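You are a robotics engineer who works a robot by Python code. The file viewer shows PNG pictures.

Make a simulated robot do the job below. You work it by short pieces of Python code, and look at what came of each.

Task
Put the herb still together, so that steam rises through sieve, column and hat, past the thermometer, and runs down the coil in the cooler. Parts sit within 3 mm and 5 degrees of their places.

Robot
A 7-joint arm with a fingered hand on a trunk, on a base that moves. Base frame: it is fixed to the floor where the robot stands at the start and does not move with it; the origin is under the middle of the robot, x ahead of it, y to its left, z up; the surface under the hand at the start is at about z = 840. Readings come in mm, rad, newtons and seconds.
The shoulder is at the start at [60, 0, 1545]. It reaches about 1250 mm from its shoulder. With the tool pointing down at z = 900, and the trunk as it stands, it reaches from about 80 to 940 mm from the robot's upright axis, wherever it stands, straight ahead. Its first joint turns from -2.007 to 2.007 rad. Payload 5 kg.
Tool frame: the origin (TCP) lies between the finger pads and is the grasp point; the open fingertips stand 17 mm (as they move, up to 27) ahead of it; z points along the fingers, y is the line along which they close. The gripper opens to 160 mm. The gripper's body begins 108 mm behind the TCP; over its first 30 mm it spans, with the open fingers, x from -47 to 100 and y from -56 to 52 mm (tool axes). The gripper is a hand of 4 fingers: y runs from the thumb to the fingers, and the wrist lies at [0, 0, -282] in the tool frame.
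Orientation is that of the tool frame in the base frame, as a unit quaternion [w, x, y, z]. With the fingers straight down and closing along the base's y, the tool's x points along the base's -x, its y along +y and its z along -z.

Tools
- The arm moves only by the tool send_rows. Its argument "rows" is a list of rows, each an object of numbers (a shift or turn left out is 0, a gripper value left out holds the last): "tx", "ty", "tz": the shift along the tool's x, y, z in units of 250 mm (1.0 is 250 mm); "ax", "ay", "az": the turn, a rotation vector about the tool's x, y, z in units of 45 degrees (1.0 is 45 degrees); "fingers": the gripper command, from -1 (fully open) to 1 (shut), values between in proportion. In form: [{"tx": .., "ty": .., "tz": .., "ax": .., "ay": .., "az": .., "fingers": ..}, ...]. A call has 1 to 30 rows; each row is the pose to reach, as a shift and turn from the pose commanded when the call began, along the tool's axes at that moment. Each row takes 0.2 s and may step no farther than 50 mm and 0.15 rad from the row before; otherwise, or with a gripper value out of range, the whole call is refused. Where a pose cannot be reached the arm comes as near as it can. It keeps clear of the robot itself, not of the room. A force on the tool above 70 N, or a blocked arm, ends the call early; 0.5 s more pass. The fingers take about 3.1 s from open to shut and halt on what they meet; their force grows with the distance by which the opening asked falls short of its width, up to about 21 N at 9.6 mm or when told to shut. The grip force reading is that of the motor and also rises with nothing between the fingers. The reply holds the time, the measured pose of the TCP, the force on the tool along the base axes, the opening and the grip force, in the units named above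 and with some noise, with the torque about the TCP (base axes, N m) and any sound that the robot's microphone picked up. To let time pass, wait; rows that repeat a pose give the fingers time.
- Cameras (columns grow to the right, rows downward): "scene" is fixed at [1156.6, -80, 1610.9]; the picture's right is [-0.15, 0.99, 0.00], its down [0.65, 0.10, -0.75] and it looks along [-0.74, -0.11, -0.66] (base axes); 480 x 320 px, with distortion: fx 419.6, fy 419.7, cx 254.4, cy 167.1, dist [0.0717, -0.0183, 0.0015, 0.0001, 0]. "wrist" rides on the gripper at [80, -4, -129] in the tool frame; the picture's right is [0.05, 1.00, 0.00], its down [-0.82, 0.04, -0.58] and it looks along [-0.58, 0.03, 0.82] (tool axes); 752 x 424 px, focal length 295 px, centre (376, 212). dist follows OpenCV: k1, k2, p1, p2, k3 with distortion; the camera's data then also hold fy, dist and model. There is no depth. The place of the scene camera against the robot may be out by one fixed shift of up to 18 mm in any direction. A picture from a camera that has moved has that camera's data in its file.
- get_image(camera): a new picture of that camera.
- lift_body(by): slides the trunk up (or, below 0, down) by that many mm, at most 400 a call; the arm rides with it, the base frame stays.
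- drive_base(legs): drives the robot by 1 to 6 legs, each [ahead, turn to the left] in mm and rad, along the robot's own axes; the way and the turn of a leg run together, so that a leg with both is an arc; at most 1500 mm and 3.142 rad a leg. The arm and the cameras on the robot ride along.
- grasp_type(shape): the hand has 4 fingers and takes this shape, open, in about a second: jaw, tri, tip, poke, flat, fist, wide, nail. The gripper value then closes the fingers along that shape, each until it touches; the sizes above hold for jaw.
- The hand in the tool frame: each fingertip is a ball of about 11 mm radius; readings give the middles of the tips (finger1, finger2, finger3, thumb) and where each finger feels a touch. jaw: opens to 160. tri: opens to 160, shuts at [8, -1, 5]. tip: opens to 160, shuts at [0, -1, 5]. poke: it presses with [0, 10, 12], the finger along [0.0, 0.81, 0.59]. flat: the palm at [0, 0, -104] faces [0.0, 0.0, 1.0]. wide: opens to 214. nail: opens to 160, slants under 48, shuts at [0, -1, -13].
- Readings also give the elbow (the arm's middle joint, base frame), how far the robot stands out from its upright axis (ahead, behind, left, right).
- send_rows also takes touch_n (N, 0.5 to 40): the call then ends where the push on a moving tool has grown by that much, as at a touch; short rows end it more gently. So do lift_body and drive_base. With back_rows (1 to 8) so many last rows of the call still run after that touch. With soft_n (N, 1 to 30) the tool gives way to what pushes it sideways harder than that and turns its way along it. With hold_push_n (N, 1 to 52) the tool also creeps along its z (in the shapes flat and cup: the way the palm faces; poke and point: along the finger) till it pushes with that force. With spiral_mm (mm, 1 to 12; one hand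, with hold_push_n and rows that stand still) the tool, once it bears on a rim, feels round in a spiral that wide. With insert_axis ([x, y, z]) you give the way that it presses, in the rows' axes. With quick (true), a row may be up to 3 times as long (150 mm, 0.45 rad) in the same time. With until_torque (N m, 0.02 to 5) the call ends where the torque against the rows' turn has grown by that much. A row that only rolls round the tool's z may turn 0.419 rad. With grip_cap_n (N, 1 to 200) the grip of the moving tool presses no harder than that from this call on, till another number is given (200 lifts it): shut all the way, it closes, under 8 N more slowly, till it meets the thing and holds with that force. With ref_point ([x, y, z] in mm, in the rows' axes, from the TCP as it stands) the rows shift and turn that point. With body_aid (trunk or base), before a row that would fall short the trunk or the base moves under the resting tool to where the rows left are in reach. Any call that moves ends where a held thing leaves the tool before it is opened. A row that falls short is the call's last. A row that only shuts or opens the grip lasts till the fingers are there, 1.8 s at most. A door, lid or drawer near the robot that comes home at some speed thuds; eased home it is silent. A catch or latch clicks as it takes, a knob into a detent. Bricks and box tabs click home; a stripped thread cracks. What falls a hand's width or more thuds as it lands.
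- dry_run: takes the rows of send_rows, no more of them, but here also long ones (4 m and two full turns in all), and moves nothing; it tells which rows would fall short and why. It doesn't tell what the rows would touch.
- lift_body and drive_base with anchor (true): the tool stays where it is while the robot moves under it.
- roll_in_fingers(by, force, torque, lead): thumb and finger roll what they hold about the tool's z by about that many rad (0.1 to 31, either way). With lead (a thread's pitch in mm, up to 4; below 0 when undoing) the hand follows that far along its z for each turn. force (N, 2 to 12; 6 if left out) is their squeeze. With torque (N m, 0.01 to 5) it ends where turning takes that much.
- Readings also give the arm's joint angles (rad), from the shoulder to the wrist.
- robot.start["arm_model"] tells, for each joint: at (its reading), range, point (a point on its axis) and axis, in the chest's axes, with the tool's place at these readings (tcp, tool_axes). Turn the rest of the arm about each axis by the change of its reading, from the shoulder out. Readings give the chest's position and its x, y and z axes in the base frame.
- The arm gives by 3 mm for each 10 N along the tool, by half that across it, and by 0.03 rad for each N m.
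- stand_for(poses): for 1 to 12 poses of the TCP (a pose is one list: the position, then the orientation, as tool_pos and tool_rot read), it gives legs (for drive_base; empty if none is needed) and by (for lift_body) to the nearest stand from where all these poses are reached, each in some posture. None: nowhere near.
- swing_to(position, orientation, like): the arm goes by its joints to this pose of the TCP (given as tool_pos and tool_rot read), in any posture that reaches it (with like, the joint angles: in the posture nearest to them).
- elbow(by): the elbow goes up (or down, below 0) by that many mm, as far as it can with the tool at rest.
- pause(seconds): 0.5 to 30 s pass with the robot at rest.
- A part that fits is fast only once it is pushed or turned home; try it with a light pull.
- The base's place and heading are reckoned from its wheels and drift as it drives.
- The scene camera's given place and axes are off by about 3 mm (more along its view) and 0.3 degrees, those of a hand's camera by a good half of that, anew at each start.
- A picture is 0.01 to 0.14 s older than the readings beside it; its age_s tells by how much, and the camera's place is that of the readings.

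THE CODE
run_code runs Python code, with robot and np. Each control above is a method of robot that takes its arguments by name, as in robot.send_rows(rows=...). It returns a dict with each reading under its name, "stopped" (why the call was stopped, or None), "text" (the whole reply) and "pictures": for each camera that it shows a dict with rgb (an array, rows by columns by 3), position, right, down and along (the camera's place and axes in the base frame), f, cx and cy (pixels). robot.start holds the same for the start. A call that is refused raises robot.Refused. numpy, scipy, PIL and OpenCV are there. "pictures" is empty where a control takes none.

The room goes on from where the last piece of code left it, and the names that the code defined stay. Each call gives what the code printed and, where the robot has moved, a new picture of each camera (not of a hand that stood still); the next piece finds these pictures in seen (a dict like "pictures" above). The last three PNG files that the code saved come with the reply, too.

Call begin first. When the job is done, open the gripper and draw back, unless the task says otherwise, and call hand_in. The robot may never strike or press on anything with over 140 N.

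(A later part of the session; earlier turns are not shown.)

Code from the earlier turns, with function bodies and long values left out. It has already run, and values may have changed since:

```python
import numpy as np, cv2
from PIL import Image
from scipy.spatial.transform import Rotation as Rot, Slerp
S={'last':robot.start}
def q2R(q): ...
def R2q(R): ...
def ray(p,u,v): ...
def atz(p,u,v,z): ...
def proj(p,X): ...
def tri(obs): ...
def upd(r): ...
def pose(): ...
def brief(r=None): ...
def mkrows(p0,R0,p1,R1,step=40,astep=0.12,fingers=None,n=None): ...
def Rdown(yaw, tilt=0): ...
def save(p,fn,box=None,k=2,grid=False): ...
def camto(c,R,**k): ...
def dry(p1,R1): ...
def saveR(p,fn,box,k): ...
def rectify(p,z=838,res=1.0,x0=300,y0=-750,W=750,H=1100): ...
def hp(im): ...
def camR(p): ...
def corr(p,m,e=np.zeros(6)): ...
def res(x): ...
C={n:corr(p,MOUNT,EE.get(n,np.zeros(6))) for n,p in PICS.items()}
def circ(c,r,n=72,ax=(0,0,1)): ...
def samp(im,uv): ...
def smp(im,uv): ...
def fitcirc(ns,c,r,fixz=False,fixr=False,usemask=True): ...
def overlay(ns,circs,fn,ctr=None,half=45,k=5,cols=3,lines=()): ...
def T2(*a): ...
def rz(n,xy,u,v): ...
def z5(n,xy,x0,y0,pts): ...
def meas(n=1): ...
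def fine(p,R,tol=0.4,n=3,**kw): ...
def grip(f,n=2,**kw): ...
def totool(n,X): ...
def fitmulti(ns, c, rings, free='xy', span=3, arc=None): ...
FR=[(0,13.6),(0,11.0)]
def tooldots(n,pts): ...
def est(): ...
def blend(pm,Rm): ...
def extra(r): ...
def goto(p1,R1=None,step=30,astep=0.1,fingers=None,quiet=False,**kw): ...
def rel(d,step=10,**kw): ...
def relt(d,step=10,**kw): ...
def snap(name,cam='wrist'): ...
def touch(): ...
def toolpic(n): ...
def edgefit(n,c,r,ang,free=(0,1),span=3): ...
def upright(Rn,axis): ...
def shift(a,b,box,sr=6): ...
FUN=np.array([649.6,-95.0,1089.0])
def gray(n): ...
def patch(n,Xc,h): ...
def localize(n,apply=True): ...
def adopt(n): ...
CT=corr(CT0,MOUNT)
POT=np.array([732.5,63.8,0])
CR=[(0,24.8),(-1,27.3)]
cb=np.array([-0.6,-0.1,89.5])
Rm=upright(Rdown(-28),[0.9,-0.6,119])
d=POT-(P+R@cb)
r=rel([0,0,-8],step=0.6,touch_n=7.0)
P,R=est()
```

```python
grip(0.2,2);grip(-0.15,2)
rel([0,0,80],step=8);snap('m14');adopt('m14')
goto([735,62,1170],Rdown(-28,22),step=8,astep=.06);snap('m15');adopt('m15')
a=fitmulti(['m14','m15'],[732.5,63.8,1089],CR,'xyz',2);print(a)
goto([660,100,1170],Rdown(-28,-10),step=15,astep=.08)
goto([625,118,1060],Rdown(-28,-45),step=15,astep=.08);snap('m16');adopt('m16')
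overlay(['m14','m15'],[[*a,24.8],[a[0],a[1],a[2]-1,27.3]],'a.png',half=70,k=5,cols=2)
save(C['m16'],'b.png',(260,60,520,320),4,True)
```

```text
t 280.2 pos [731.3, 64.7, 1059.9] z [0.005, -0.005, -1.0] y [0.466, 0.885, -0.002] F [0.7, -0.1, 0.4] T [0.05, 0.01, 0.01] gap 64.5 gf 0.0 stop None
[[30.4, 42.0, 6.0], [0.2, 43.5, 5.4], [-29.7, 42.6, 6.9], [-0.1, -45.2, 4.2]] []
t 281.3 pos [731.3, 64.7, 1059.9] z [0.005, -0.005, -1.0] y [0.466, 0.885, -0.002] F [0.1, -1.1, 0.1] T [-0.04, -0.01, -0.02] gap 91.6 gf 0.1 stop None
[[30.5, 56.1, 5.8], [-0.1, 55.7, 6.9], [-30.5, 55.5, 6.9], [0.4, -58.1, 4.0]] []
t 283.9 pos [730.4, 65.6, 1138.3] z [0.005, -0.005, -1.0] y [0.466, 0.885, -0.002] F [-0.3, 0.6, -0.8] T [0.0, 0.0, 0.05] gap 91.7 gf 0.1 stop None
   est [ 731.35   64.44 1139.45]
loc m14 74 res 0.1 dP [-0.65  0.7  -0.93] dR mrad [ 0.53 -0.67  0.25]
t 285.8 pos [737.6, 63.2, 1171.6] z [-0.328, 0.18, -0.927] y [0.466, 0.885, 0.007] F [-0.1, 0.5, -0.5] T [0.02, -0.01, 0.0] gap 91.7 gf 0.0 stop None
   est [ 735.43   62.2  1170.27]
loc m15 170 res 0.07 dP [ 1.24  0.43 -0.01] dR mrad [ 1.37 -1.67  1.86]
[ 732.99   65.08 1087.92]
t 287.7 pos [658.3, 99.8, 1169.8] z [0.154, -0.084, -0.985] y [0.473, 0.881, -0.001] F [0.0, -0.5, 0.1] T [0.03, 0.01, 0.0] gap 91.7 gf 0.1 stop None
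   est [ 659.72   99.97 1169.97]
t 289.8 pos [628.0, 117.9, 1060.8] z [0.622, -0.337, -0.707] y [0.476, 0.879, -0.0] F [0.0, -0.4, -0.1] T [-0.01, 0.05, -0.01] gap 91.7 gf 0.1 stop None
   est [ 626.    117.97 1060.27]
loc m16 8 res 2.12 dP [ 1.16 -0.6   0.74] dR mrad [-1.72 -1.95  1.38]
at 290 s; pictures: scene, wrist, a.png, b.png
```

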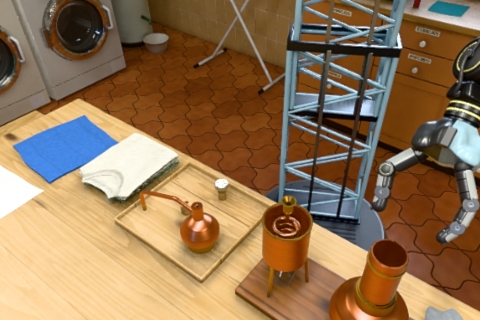

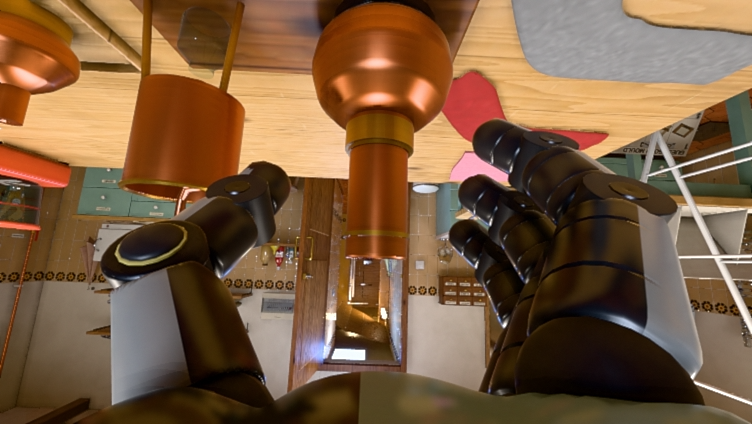

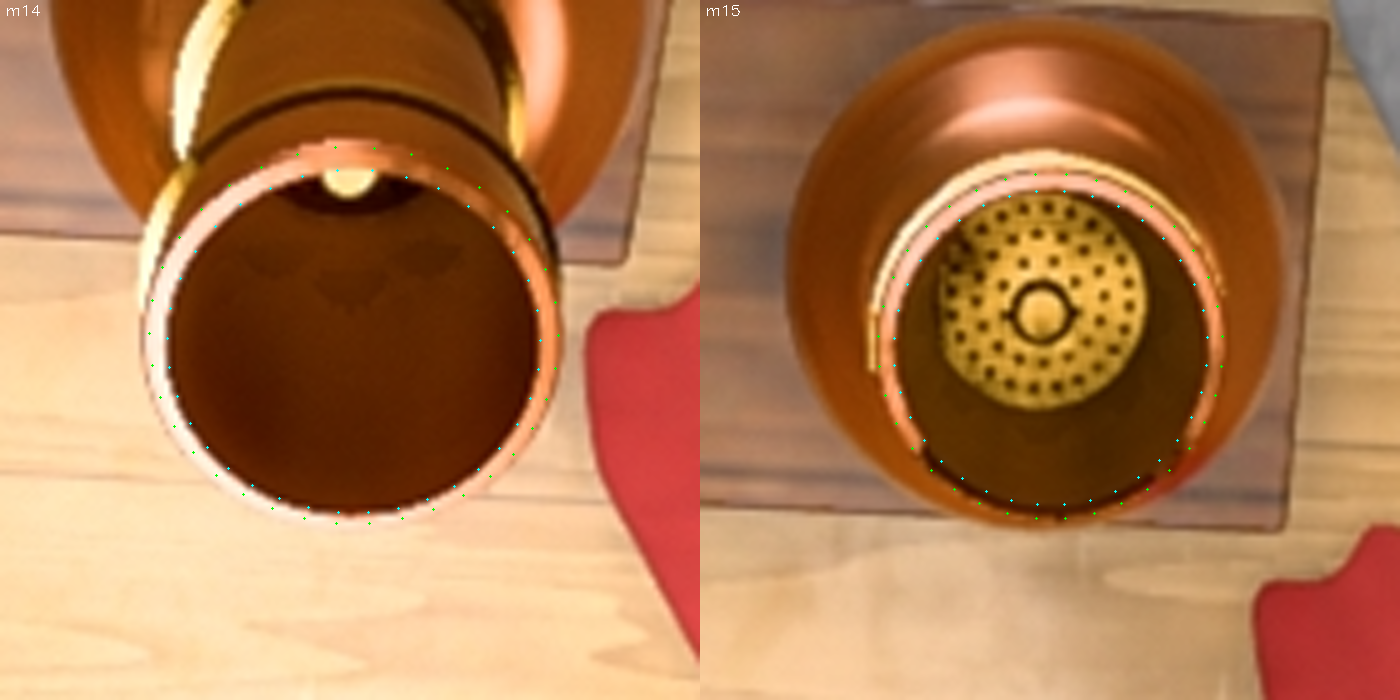

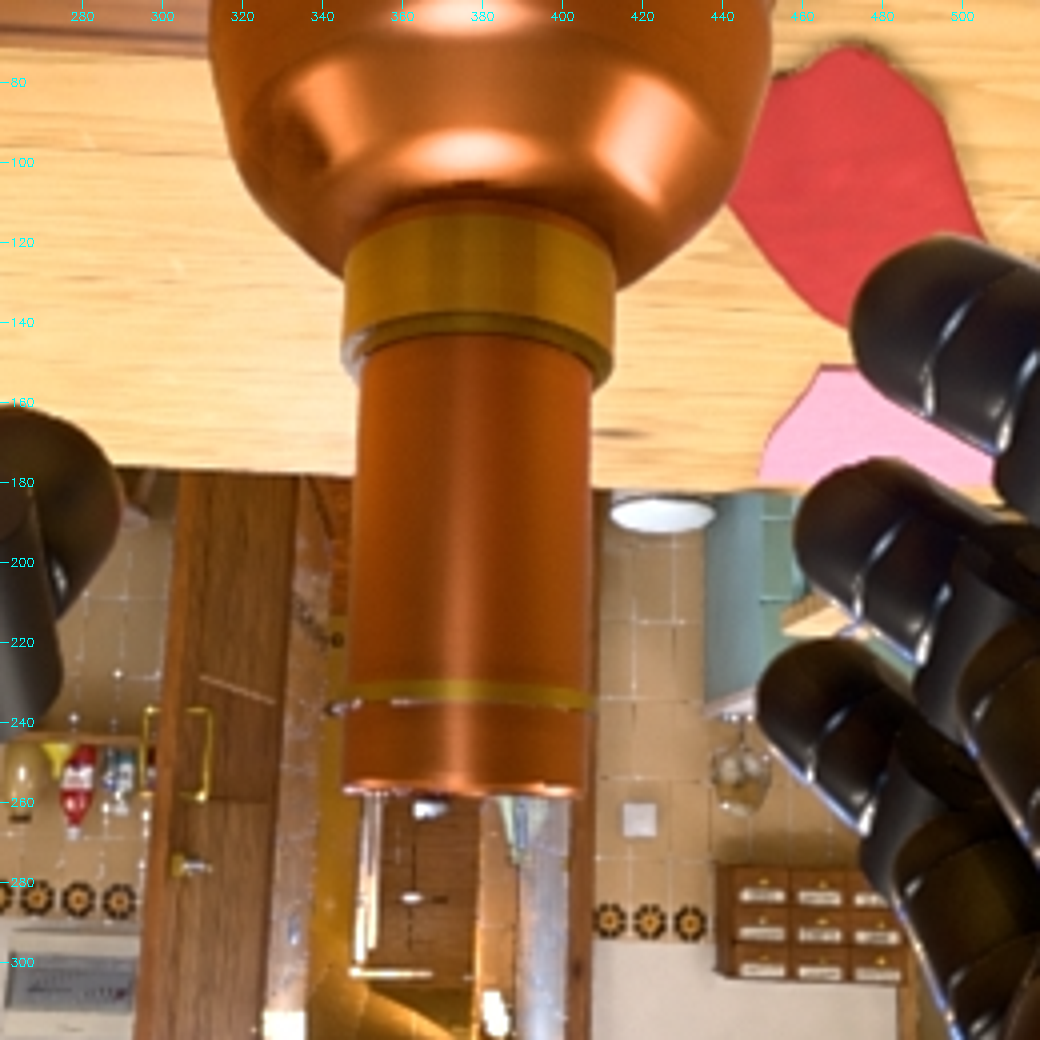

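```python
print([rz('m16',np.array([732.7,64.5]),u,v) for u,v in [(345.5,256.5),(405.5,257.5),(346,233.5),(407,236),(345.5,148),(412.5,150)]])
goto([640,110,1190],Rdown(-28,-15),step=15,astep=.08)
goto([600,-100,1200],Rdown(-60,0),step=25,astep=.08)
goto([572.7,-288.4,1190],Rdown(-95.4,0),step=25,astep=.08)
grip(-0.45,2)
goto([572.7,-288.4,1020],Rdown(-95.4,0),step=15);snap('h1');adopt('h1')
HR=[(0,12.2),(-0.3,3.4)]
a=fitmulti(['h1'],[572.7,-288.4,964.9],HR);print(a);print(S['last']['joint angles'],S['last']['elbow'])
save(C['h1'],'a.png',(200,40,560,380),3.5,True)
```

```text
[(-24.3, 1090.9), (29.4, 1089.5), (-25.1, 1070.4), (30.3, 1070.4), (-30.3, 989.7), (33.4, 989.0)]
t 292.1 pos [636.9, 111.1, 1190.4] z [0.23, -0.125, -0.965] y [0.474, 0.881, -0.001] F [-0.8, -0.6, 0.2] T [-0.02, 0.01, -0.01] gap 91.7 gf 0.1 stop None
   est [ 638.97  110.37 1190.13]
t 294.7 pos [599.3, -99.7, 1198.5] z [0.0, 0.0, -1.0] y [0.864, 0.504, 0.0] F [0.2, -0.7, -0.3] T [0.02, 0.01, 0.0] gap 92.0 gf 0.0 stop None
   est [ 599.77  -99.9  1199.5 ]
t 296.8 pos [572.2, -288.0, 1188.7] z [-0.003, 0.0, -1.0] y [0.995, -0.097, -0.003] F [0.4, -0.7, -0.3] T [-0.04, 0.05, 0.03] gap 92.0 gf 0.1 stop None
   est [ 572.53 -288.27 1189.57]
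t 298.2 pos [571.4, -286.4, 1189.6] z [-0.003, 0.0, -1.0] y [0.995, -0.097, -0.003] F [-0.2, 1.1, -0.2] T [0.01, 0.0, 0.01] gap 113.8 gf 0.0 stop None
[[29.9, 67.6, 5.9], [0.2, 67.8, 7.3], [-30.3, 68.2, 7.0], [0.6, -70.0, 5.0]] []
t 301.2 pos [570.3, -287.1, 1018.1] z [-0.003, 0.0, -1.0] y [0.995, -0.097, -0.003] F [-1.2, -0.3, -0.7] T [-0.02, 0.03, 0.01] gap 113.8 gf 0.1 stop None
   est [ 571.9  -287.97 1019.37]
loc h1 98 res 0.17 dP [-1.57 -0.84 -0.59] dR mrad [-1.72  1.32 -1.94]
[ 572.88 -288.    964.9 ]
[0.438, 1.122, -0.087, 1.855, 0.438, 0.182, -0.81] [484.3, -206.1, 1746.5]
at 301 s; pictures: scene, wrist, a.png
```

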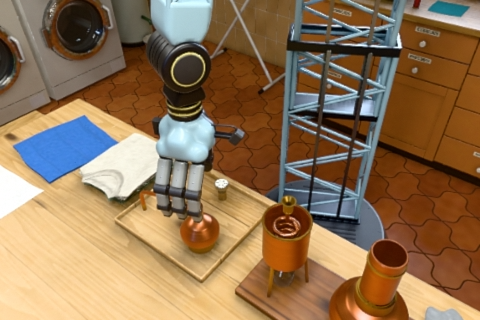

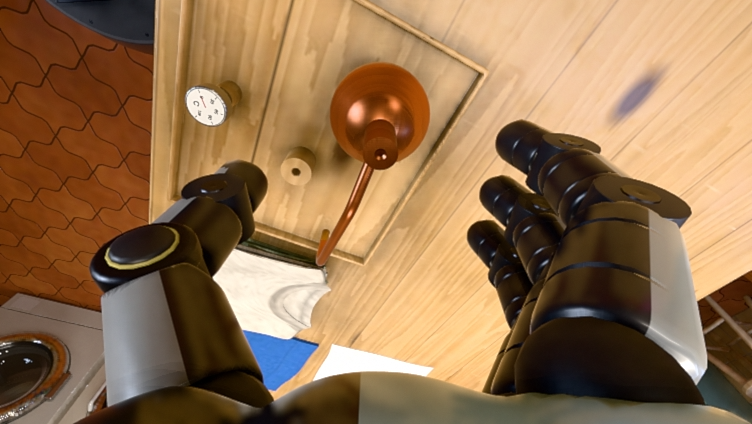

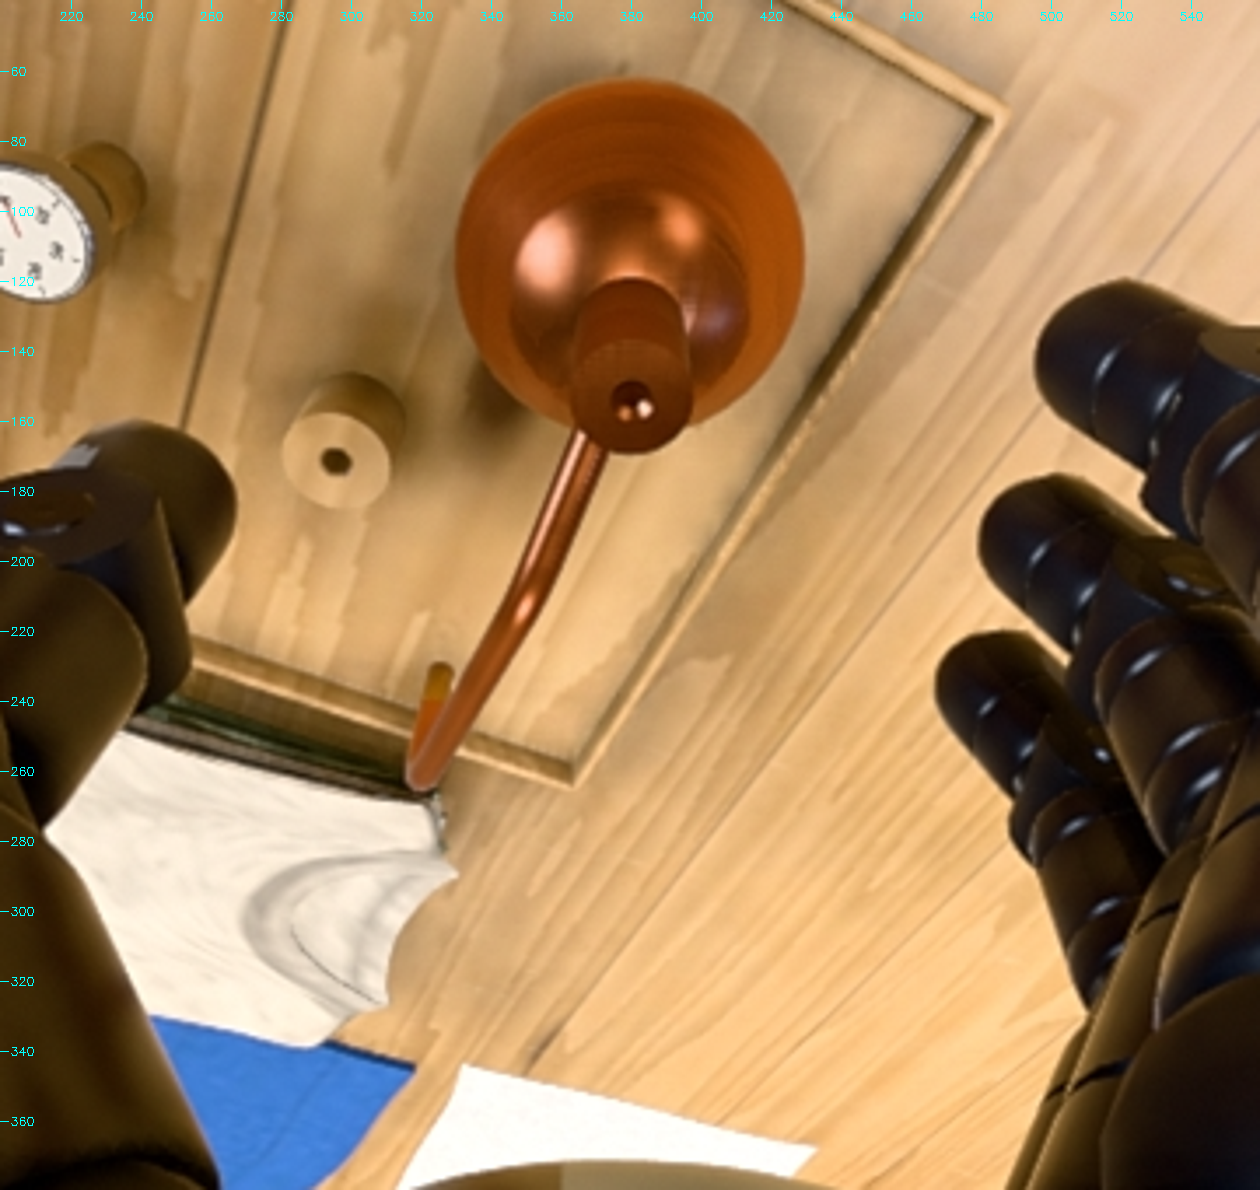

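```python
HAT=np.array([572.8,-288.3,0]);Rh=Rdown(-95.4)
goto(HAT+[0,0,940]+Rh[:,1]*0.5,Rh,step=8);snap('h2');adopt('h2')
print(fitmulti(['h2'],[572.7,-288.4,964.9],HR))
goto(HAT+[0,0,890]+Rh[:,1]*0.5,Rh,step=4,touch_n=3);meas();snap('h3');adopt('h3')
print(totool('h3',HAT+[0,0,885]),totool('h3',[495.2,-451.3,843.5]))
overlay(['h3'],[[572.8,-288.3,964.9,12.2],[572.8,-288.3,885,42.9],[495.2,-451.3,843.5,4],[572.8,-288.3,843.5,30.7]],'a.png',half=150,k=3,cols=1,ctr=[572.8,-288.3,915])
```

```text
t 303.9 pos [575.5, -287.7, 942.2] z [0.001, 0.001, -1.0] y [0.996, -0.089, 0.001] F [-1.0, -0.5, 0.4] T [-0.01, 0.01, -0.05] gap 113.8 gf 0.0 stop None
   est [ 573.66 -288.24  940.37]
loc h2 65 res 0.15 dP [ 0.3  -0.4   0.48] dR mrad [ 0.78 -0.45  3.29]
[ 573.   -288.96  964.9 ]
t 306.8 pos [574.6, -285.4, 890.6] z [0.002, 0.004, -1.0] y [0.995, -0.096, 0.001] F [0.5, -0.1, -0.5] T [0.0, 0.02, -0.03] gap 113.8 gf 0.0 stop None
   est [ 573.51 -287.86  890.1 ]
loc h3 31 res 0.18 dP [-0.06  0.87  0.47] dR mrad [ 2.27 -0.9  -3.21]
[-1.61 -0.27  5.52] [-171.57  -61.55   46.37]
at 307 s; pictures: scene, wrist, a.png
```

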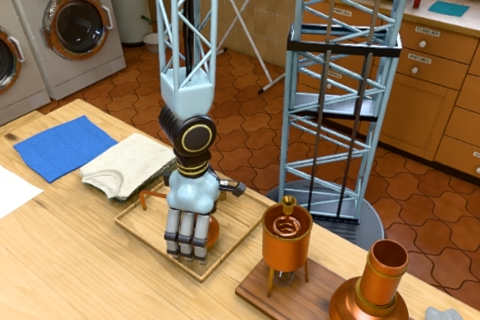

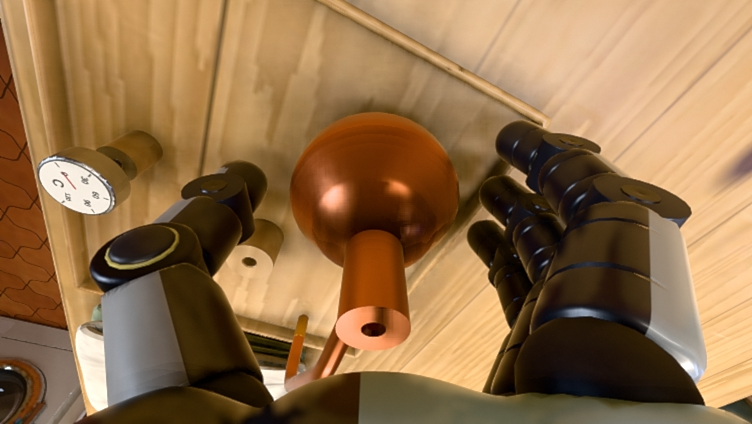

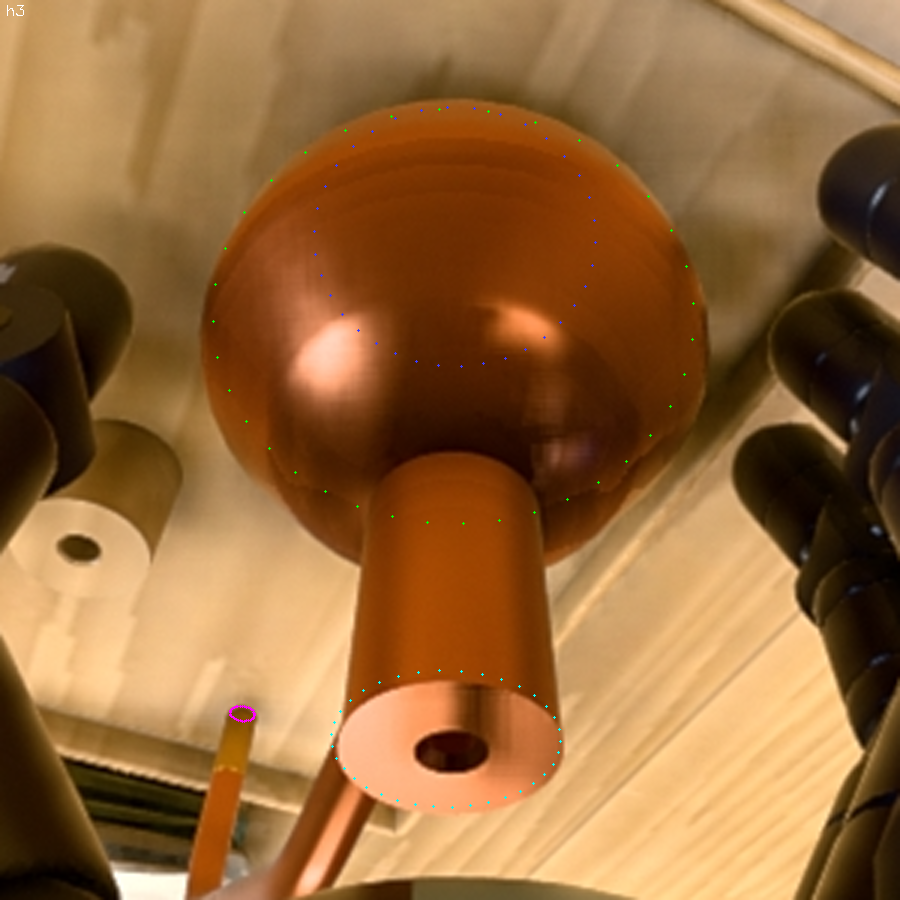

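```python
relt([-1.8,0,0]);meas();snap('h4');adopt('h4')
print(totool('h4',HAT+[0,0,885]),totool('h4',[495.2,-451.3,843.5]))
grip(-0.2,1,grip_cap_n=4);grip(1,6,grip_cap_n=4);grip(1,4,grip_cap_n=8);grip(1,3,grip_cap_n=18);meas(2);print(touch());snap('h5')
BX=dict(hole=(358,316,388,344),tip=(292,308,312,340),belly=(345,106,405,122),bl=(286,160,304,220))
def hs(a,b): print({k:(None if (s:=shift(a,b,v,8)) is None else s.round(2).tolist()) for k,v in BX.items()})
hs('h4','h5')
Image.fromarray(np.hstack([cv2.resize(C[n]['rgb'][90:380,260:500],None,fx=3,fy=3,interpolation=cv2.INTER_CUBIC) for n in ('h4','h5')])).save('a.png')
```

```text
t 307.9 pos [572.6, -288.4, 890.0] z [0.004, 0.001, -1.0] y [0.995, -0.096, 0.004] F [-0.2, -0.7, -0.4] T [0.03, 0.01, 0.0] gap 113.8 gf 0.2 stop None
   est [ 572.97 -288.51  890.43]
loc h4 37 res 0.29 dP [-0.58 -0.63  0.1 ] dR mrad [ 3.34 -0.89 -0.64]
[0.98 0.13 5.6 ] [-169.12  -61.15   45.87]
t 310.0 pos [572.7, -288.1, 890.0] z [0.004, 0.001, -1.0] y [0.995, -0.096, 0.004] F [0.9, 0.4, -0.1] T [0.01, 0.01, -0.02] gap 96.9 gf 0.1 stop None
[[29.9, 57.1, 6.7], [-0.3, 58.4, 6.8], [-30.3, 57.8, 8.0], [-0.3, -60.7, 3.3]] []
t 312.4 pos [572.7, -288.2, 889.8] z [0.001, 0.001, -1.0] y [0.995, -0.096, 0.001] F [-0.1, -0.8, 0.1] T [0.02, 0.02, -0.01] gap 74.8 gf 3.7 stop None
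[[29.1, 39.6, 6.3], [-0.2, 50.5, 6.3], [-30.0, 40.0, 6.0], [-0.7, -54.8, 4.5]] []
t 313.3 pos [572.6, -288.1, 889.7] z [0.004, 0.001, -1.0] y [0.995, -0.096, 0.004] F [-0.2, 0.0, -0.2] T [-0.03, -0.06, -0.01] gap 73.3 gf 8.2 stop None
[[29.1, 39.6, 6.3], [-0.2, 48.9, 6.0], [-30.5, 39.4, 7.0], [0.1, -53.6, 4.2]] []
t 314.0 pos [572.7, -288.1, 889.5] z [0.004, 0.001, -1.0] y [0.995, -0.096, 0.004] F [-0.6, -0.4, 0.2] T [0.0, -0.04, -0.03] gap 71.9 gf 17.7 stop None
[[30.7, 38.8, 5.7], [-0.2, 48.9, 6.0], [-29.9, 39.1, 6.0], [-0.3, -53.8, 3.6]] []
['mean force: [-0.33, -0.23, 0.07]', 'touch: [[27.3, 31.9, 6.5], [1.1, 39.8, 6.2], [-25.9, 32.2, 6.0], [-0.7, -43.7, 5.0]]']
{'hole': [-4.78, 1.34, 0.89], 'tip': [-0.62, 0.83, 0.86], 'belly': [-3.75, 0.0, 0.95], 'bl': [-3.85, -0.15, 0.29]}
at 315 s; pictures: scene, wrist, a.png
```

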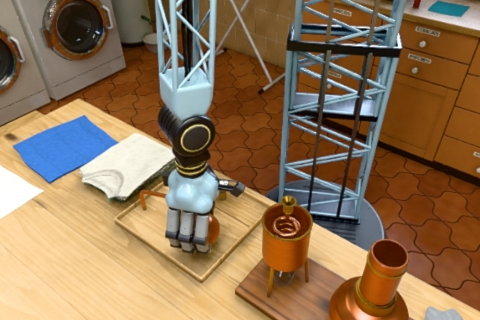

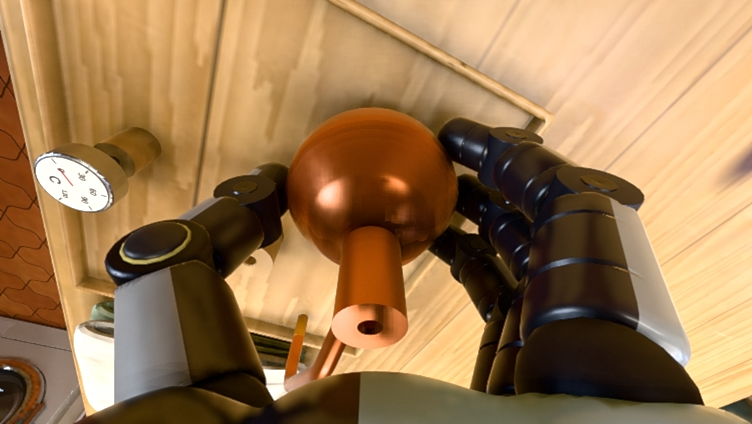

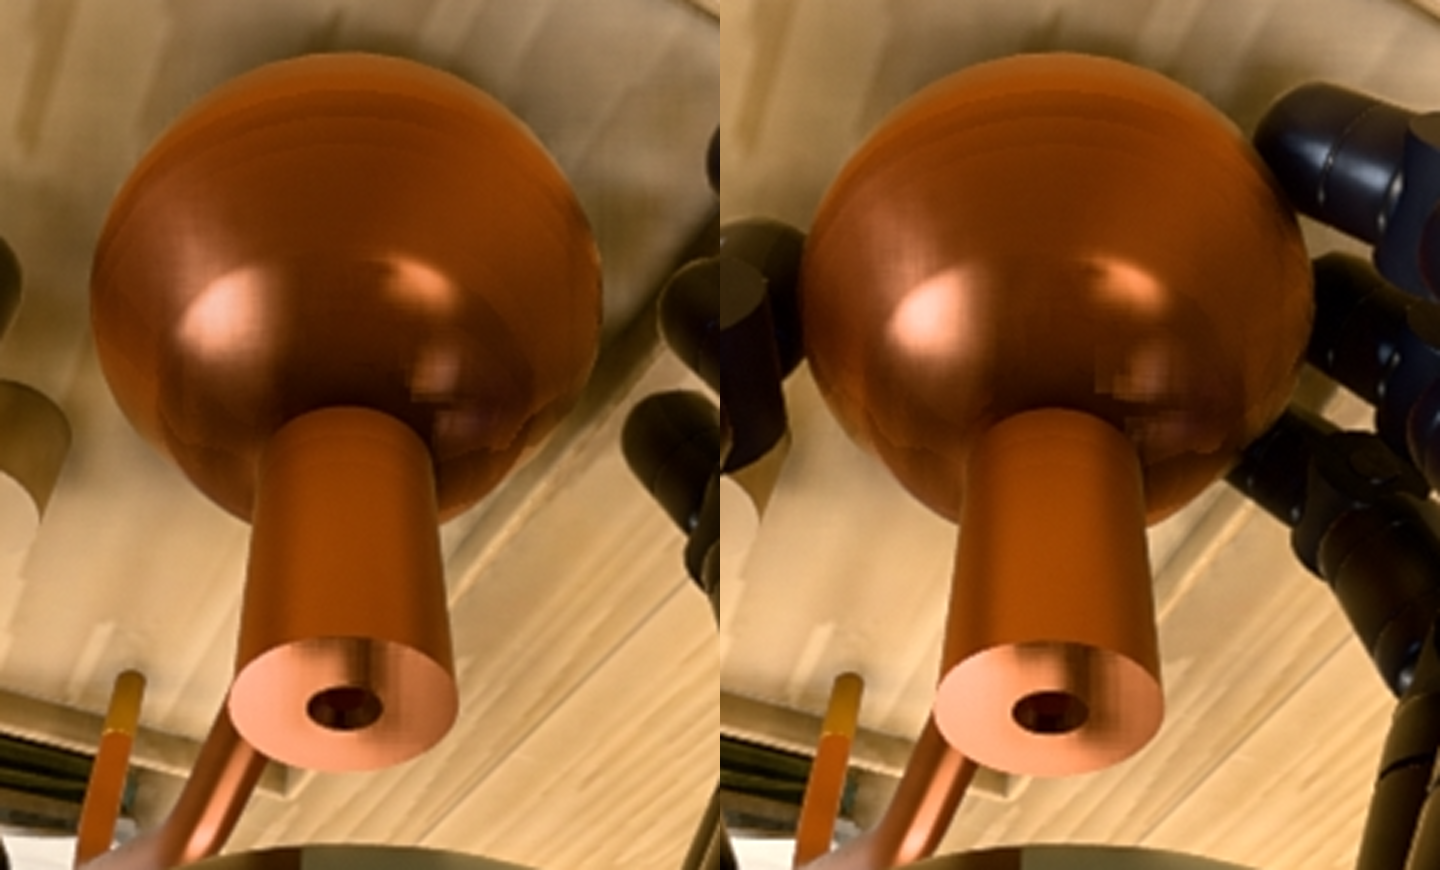

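```python
rel([0,0,15],step=3);meas(3);print(touch(),S['last']['torque']);snap('h6');hs('h5','h6')
rel([0,0,60],step=6);meas(3);print(touch());snap('h7');hs('h5','h7')
save(C['h7'],'a.png',(260,90,500,380),4,True)
```

```text
t 316.6 pos [574.6, -289.4, 906.0] z [0.003, 0.003, -1.0] y [0.995, -0.096, 0.003] F [0.4, -1.0, -2.4] T [0.04, 0.01, 0.0] gap 71.9 gf 17.7 stop None
   est [ 573.1  -289.29  905.59]
['mean force: [-0.23, -0.24, -2.35]', 'touch: [[27.3, 31.9, 6.4], [1.6, 40.3, 6.2], [-25.6, 31.3, 5.5], [-1.2, -44.3, 3.9]]'] [0.01, -0.01, -0.02]
{'hole': [0.35, 0.26, 0.93], 'tip': [0.13, -0.37, 0.38], 'belly': [0.0, -0.03, 0.94], 'bl': [0.05, -0.09, 0.95]}
t 320.4 pos [574.2, -288.3, 965.8] z [0.004, 0.001, -1.0] y [0.995, -0.096, 0.004] F [0.2, -1.1, -2.4] T [0.0, 0.0, -0.03] gap 71.9 gf 18.1 stop None
   est [ 573.19 -289.14  965.61]
['mean force: [-0.07, 0.08, -2.24]', 'touch: [[28.2, 32.5, 6.5], [1.0, 40.3, 6.3], [-26.2, 31.4, 6.2], [-1.4, -43.6, 3.2]]']
{'hole': [0.49, 0.32, 0.87], 'tip': [0.14, -0.14, 0.55], 'belly': [0.16, 3.77, 0.28], 'bl': [0.11, -0.14, 0.93]}
at 322 s; pictures: scene, wrist, a.png
```

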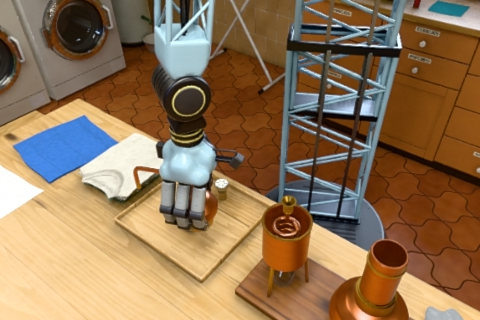

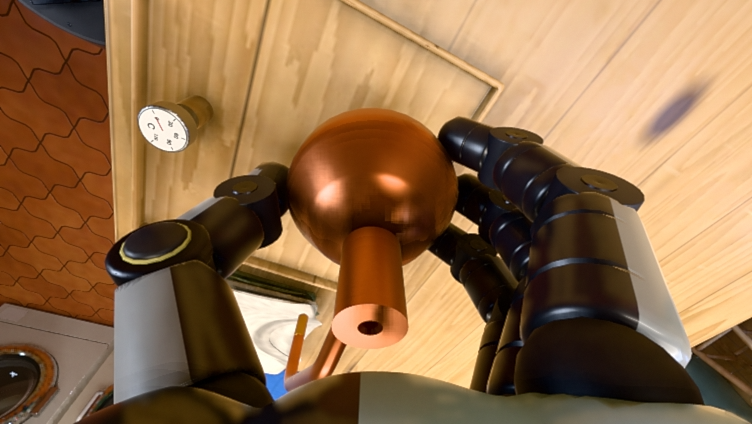

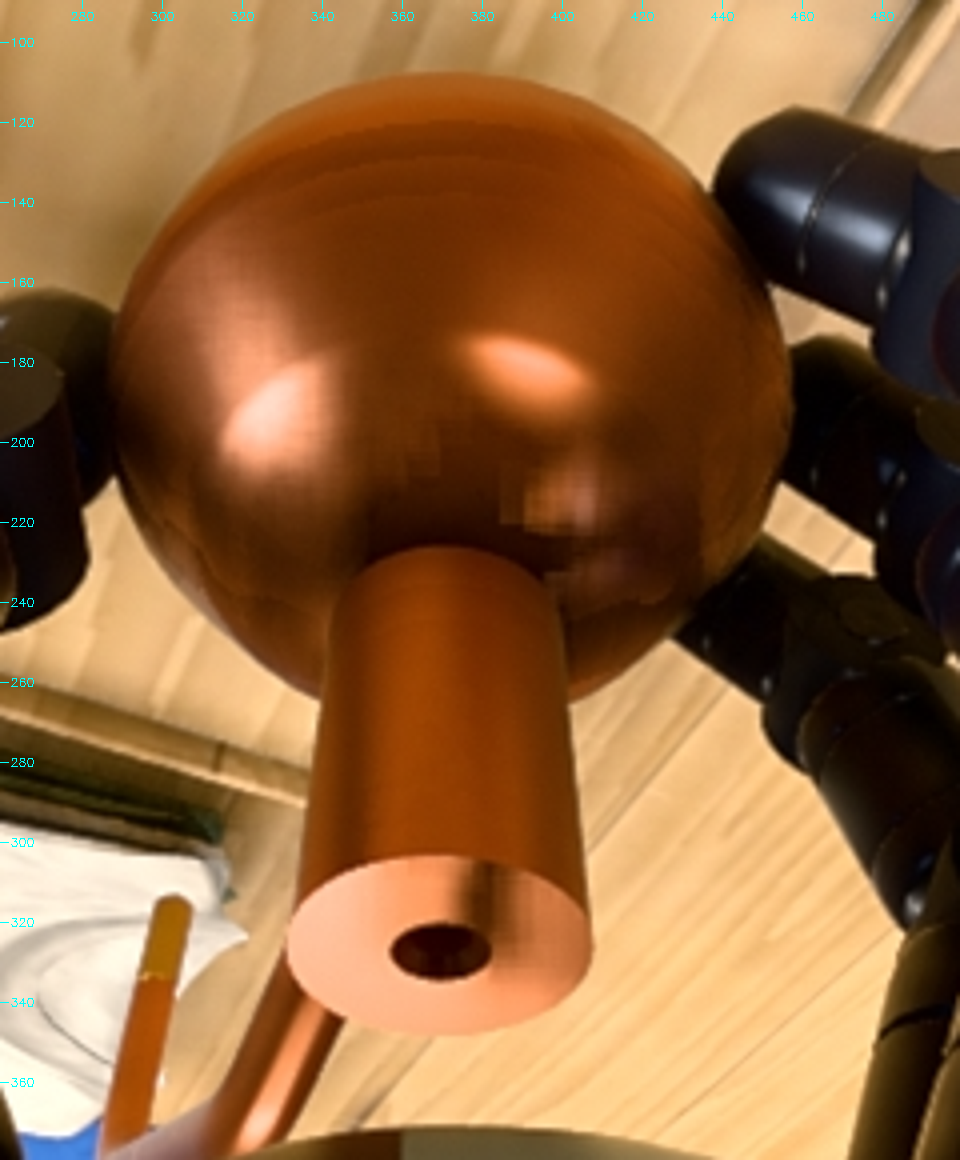

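```python
n=toolpic('h7')
nt=fitmulti([n],[0.9,-1.6,-74.5],[(0,12.2),(0.0,3.4)],'xyz',2);print('neck top',nt)
print('belly',edgefit(n,[1,-1.8,12],42.5,np.arange(-50,51,4)))
print('col',fitcirc(['m14','m15'],[732.9,64.8,1089],25.4),fitmulti(['m14','m15'],[732.9,64.8,1089],[(0,25.3),(-1,27.8)],'xyz',2))
P,R=C['h4']['tool'];up=R.T@np.array([0,0,-1.]);print(up)
hb=np.array([1.0,-1.8,46.6]);hs_=np.array([-169,-61.6,45.5])
print(proj(CT,hs_))
COL=np.array([732.9,64.8,1089.0])
def hatR(FUNp):
    R0=upright(Rdown(0),up)
    v=R0@(hs_-hb);w=FUNp-COL
    return Rot.from_euler('z',np.arctan2(w[1],w[0])-np.arctan2(v[1],v[0])).as_matrix()@R0
Rh=hatR(FUN);print(Rh)
rel([0,0,235],step=15)
goto(COL+[0,0,70]-Rh@hb,Rh,step=15);meas(2);print(touch());snap('h8');adopt('h8');hs('h7','h8')
P,R=est();print(P+R@hb,P+R@hs_)
overlay(['h8'],[[*FUN,13.6],[*COL,27.8],[*(P+R@hs_),4]],'a.png',half=150,k=3,cols=1,ctr=(FUN+COL)/2+[0,0,40])
```

```text
neck top [ -0.52  -0.89 -75.44]
belly [ 0.37 -1.21 12.  ]
col [ 732.74   65.18 1089.11   24.76] [ 733.65   64.79 1086.97]
[-0.01 -0.    1.  ]
[[302.83 315.57]]
[[ 0.14  0.99  0.  ]
 [ 0.99 -0.14  0.01]
 [ 0.01  0.   -1.  ]]
t 325.7 pos [575.7, -288.4, 1199.2] z [0.003, 0.003, -1.0] y [0.995, -0.096, 0.003] F [0.3, -0.6, -2.0] T [0.01, 0.01, 0.01] gap 71.9 gf 17.6 stop None
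   est [ 574.1  -288.84 1199.99]
t 331.2 pos [735.2, 67.0, 1204.1] z [0.0, 0.0, -1.0] y [0.991, -0.134, 0.0] F [0.8, 0.0, -2.4] T [0.02, -0.02, 0.01] gap 71.8 gf 18.4 stop None
   est [ 734.65   64.52 1205.1 ]
['mean force: [-0.1, -0.34, -2.36]', 'touch: [[26.4, 31.7, 6.2], [1.5, 40.1, 6.7], [-25.6, 32.8, 6.4], [-1.0, -43.6, 3.3]]']
loc h8 94 res 0.07 dP [-1.29  0.3   0.14] dR mrad [-0.61  1.48  0.16]
{'hole': [0.49, 0.35, 0.85], 'tip': [-0.09, 2.65, 0.66], 'belly': [-1.04, 2.25, 0.31], 'bl': [0.16, -0.06, 0.77]}
[ 731.14   66.3  1158.58] [ 648.23  -93.71 1159.22]
at 332 s; pictures: scene, wrist, a.png
```

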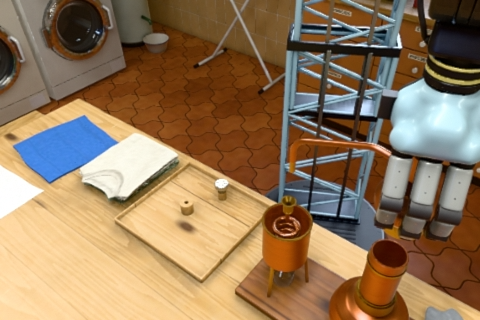

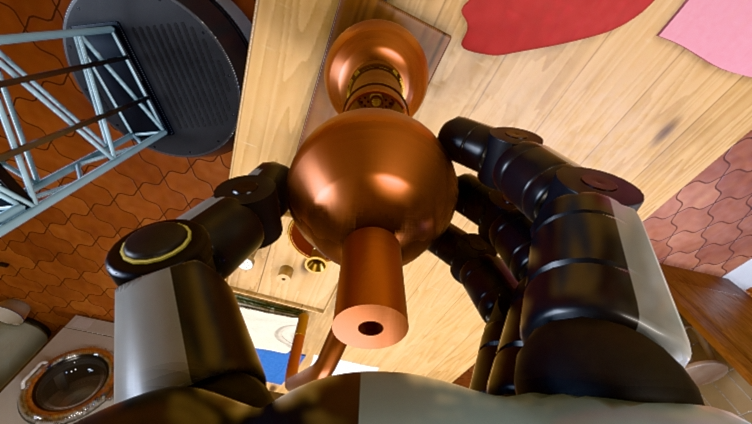

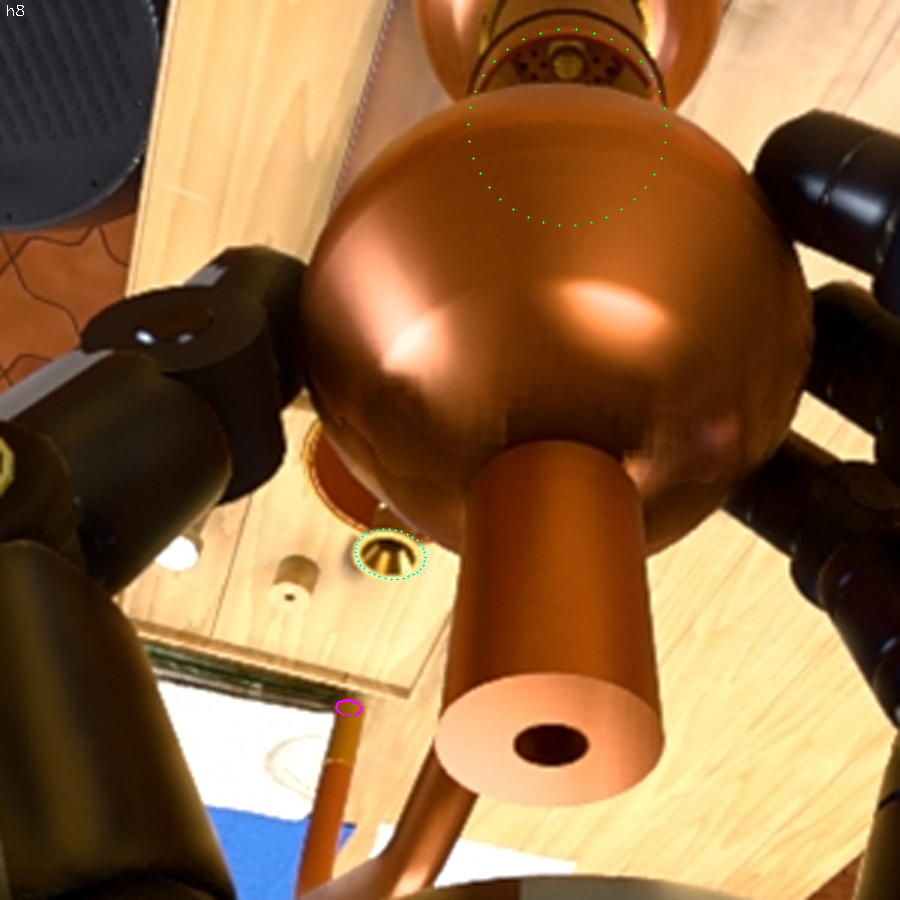

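```python
up=np.array([-0.002,-0.002,1]);hb=np.array([0.8,-1.5,46.3]);COL=np.array([732.9,64.9,1089.0])
print(fitmulti(['h8'],FUN,FR,span=2))
Rh=hatR(FUN)
goto(COL+[0,0,35]-Rh@hb,Rh,step=5,astep=0.004);snap('h9');adopt('h9')
goto(COL+[0,0,9]-Rh@hb,Rh,step=3,touch_n=3);meas(2);print(touch());snap('h10');adopt('h10');hs('h7','h10')
P,R=est();print(P+R@hb,P+R@hs_)
overlay(['h10'],[[*FUN,13.6],[*(P+R@hs_),4]],'a.png',half=40,k=8,cols=1)
save(snap('sc5','scene'),'b.png',(260,130,480,320),5)
```

```text
[ 648.45  -95.94 1089.  ]
t 334.0 pos [736.5, 63.3, 1170.0] z [0.0, 0.003, -1.0] y [0.99, -0.14, -0.0] F [0.2, 0.1, -2.4] T [0.04, 0.03, -0.02] gap 71.8 gf 18.0 stop None
   est [ 734.56   63.73 1170.25]
loc h9 89 res 0.1 dP [-0.13 -0.31 -1.2 ] dR mrad [-0.76  1.02  0.94]
t 336.3 pos [734.7, 65.5, 1145.8] z [0.002, 0.004, -1.0] y [0.99, -0.141, 0.001] F [-0.1, 0.3, -2.7] T [0.03, -0.03, -0.01] gap 71.8 gf 18.1 stop None
   est [ 734.26   64.1  1144.55]
['mean force: [-0.05, -0.24, -2.5]', 'touch: [[27.5, 31.8, 5.3], [1.0, 40.8, 5.6], [-25.5, 31.9, 5.8], [-1.1, -44.0, 4.1]]']
loc h10 84 res 0.08 dP [-0.68  0.23  0.8 ] dR mrad [1.33 2.28 1.  ]
{'hole': [0.53, 0.36, 0.83], 'tip': [0.23, 0.82, 0.39], 'belly': [-6.95, -7.01, 0.4], 'bl': [0.16, -0.13, 0.93]}
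[ 732.07   65.28 1099.07] [ 648.95  -94.52 1099.32]
at 337 s; pictures: scene, wrist, a.png, b.png
```

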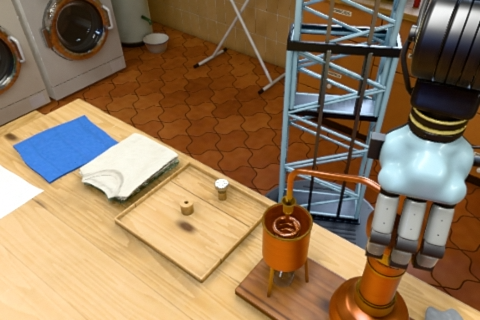

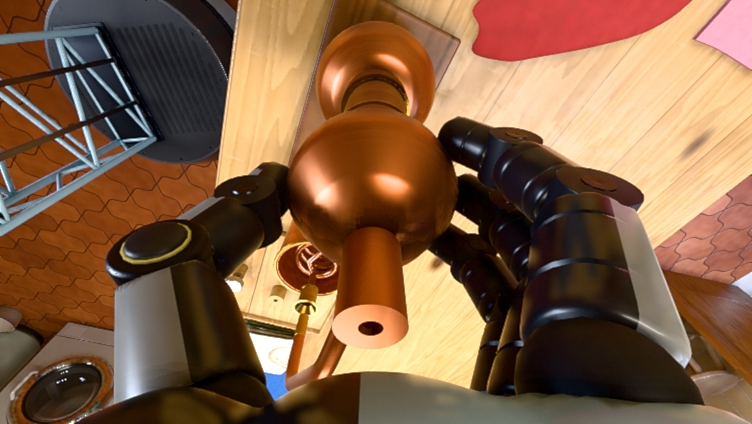

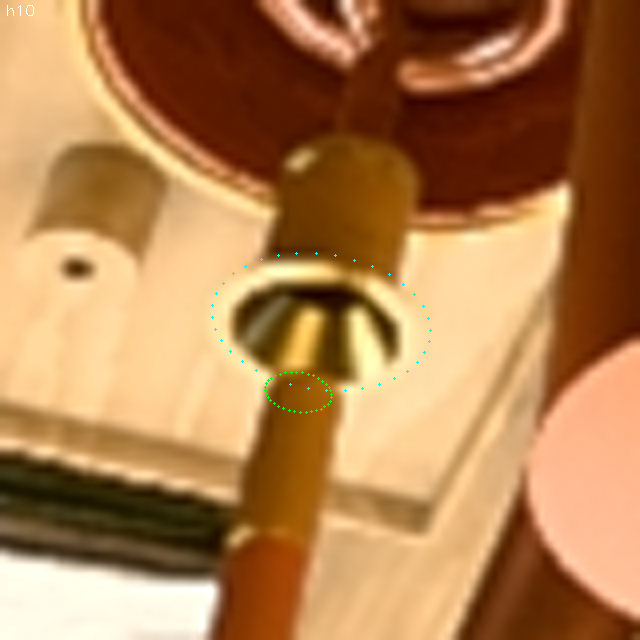

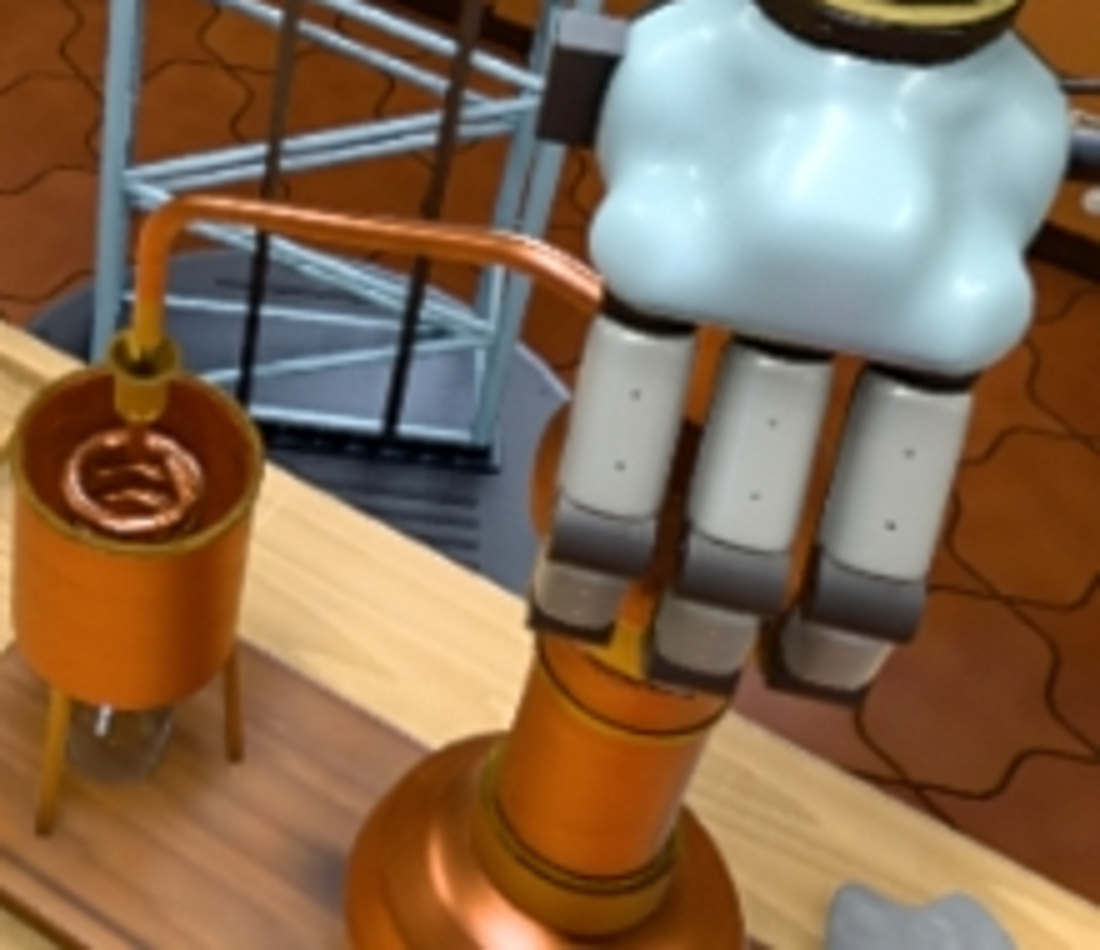

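```python
rel([0.6,-0.5,-5],step=1.5,touch_n=3)
r=rel([0,0,-18],step=0.8,touch_n=3.0);meas(2);print(touch(),S['last']['torque']);snap('h11');adopt('h11');hs('h7','h11')
P,R=est();print(P+R@hb,P+R@hs_)
save(C['h11'],'a.png',(250,250,370,380),7)
save(snap('sc5','scene'),'b.png',(260,130,480,320),5)
```

```text
t 338.5 pos [736.3, 64.6, 1138.8] z [0.0, 0.003, -1.0] y [0.99, -0.14, -0.0] F [0.9, 0.3, -2.3] T [0.0, 0.01, 0.02] gap 71.8 gf 17.7 stop None
   est [ 734.44   63.78 1140.1 ]
t 343.6 pos [737.1, 64.6, 1121.8] z [0.0, 0.003, -1.0] y [0.99, -0.141, -0.0] F [-0.1, 0.7, -3.1] T [0.01, -0.03, -0.01] gap 71.8 gf 17.9 stop None
   est [ 734.88   63.91 1122.05]
['mean force: [-0.19, -0.17, -2.31]', 'touch: [[26.7, 31.4, 6.2], [0.5, 39.7, 5.9], [-26.0, 32.3, 5.8], [-0.7, -44.3, 4.6]]'] [0.04, 0.02, 0.01]
loc h11 74 res 0.05 dP [-0.27 -0.58 -0.13] dR mrad [-0.72 -0.26  0.54]
{'hole': [0.62, 0.43, 0.81], 'tip': None, 'belly': [-1.05, -3.77, 0.25], 'bl': [0.07, 0.06, 0.86]}
[ 733.23   64.45 1075.47] [ 650.08  -95.33 1075.88]
at 345 s; pictures: scene, wrist, a.png, b.png
```

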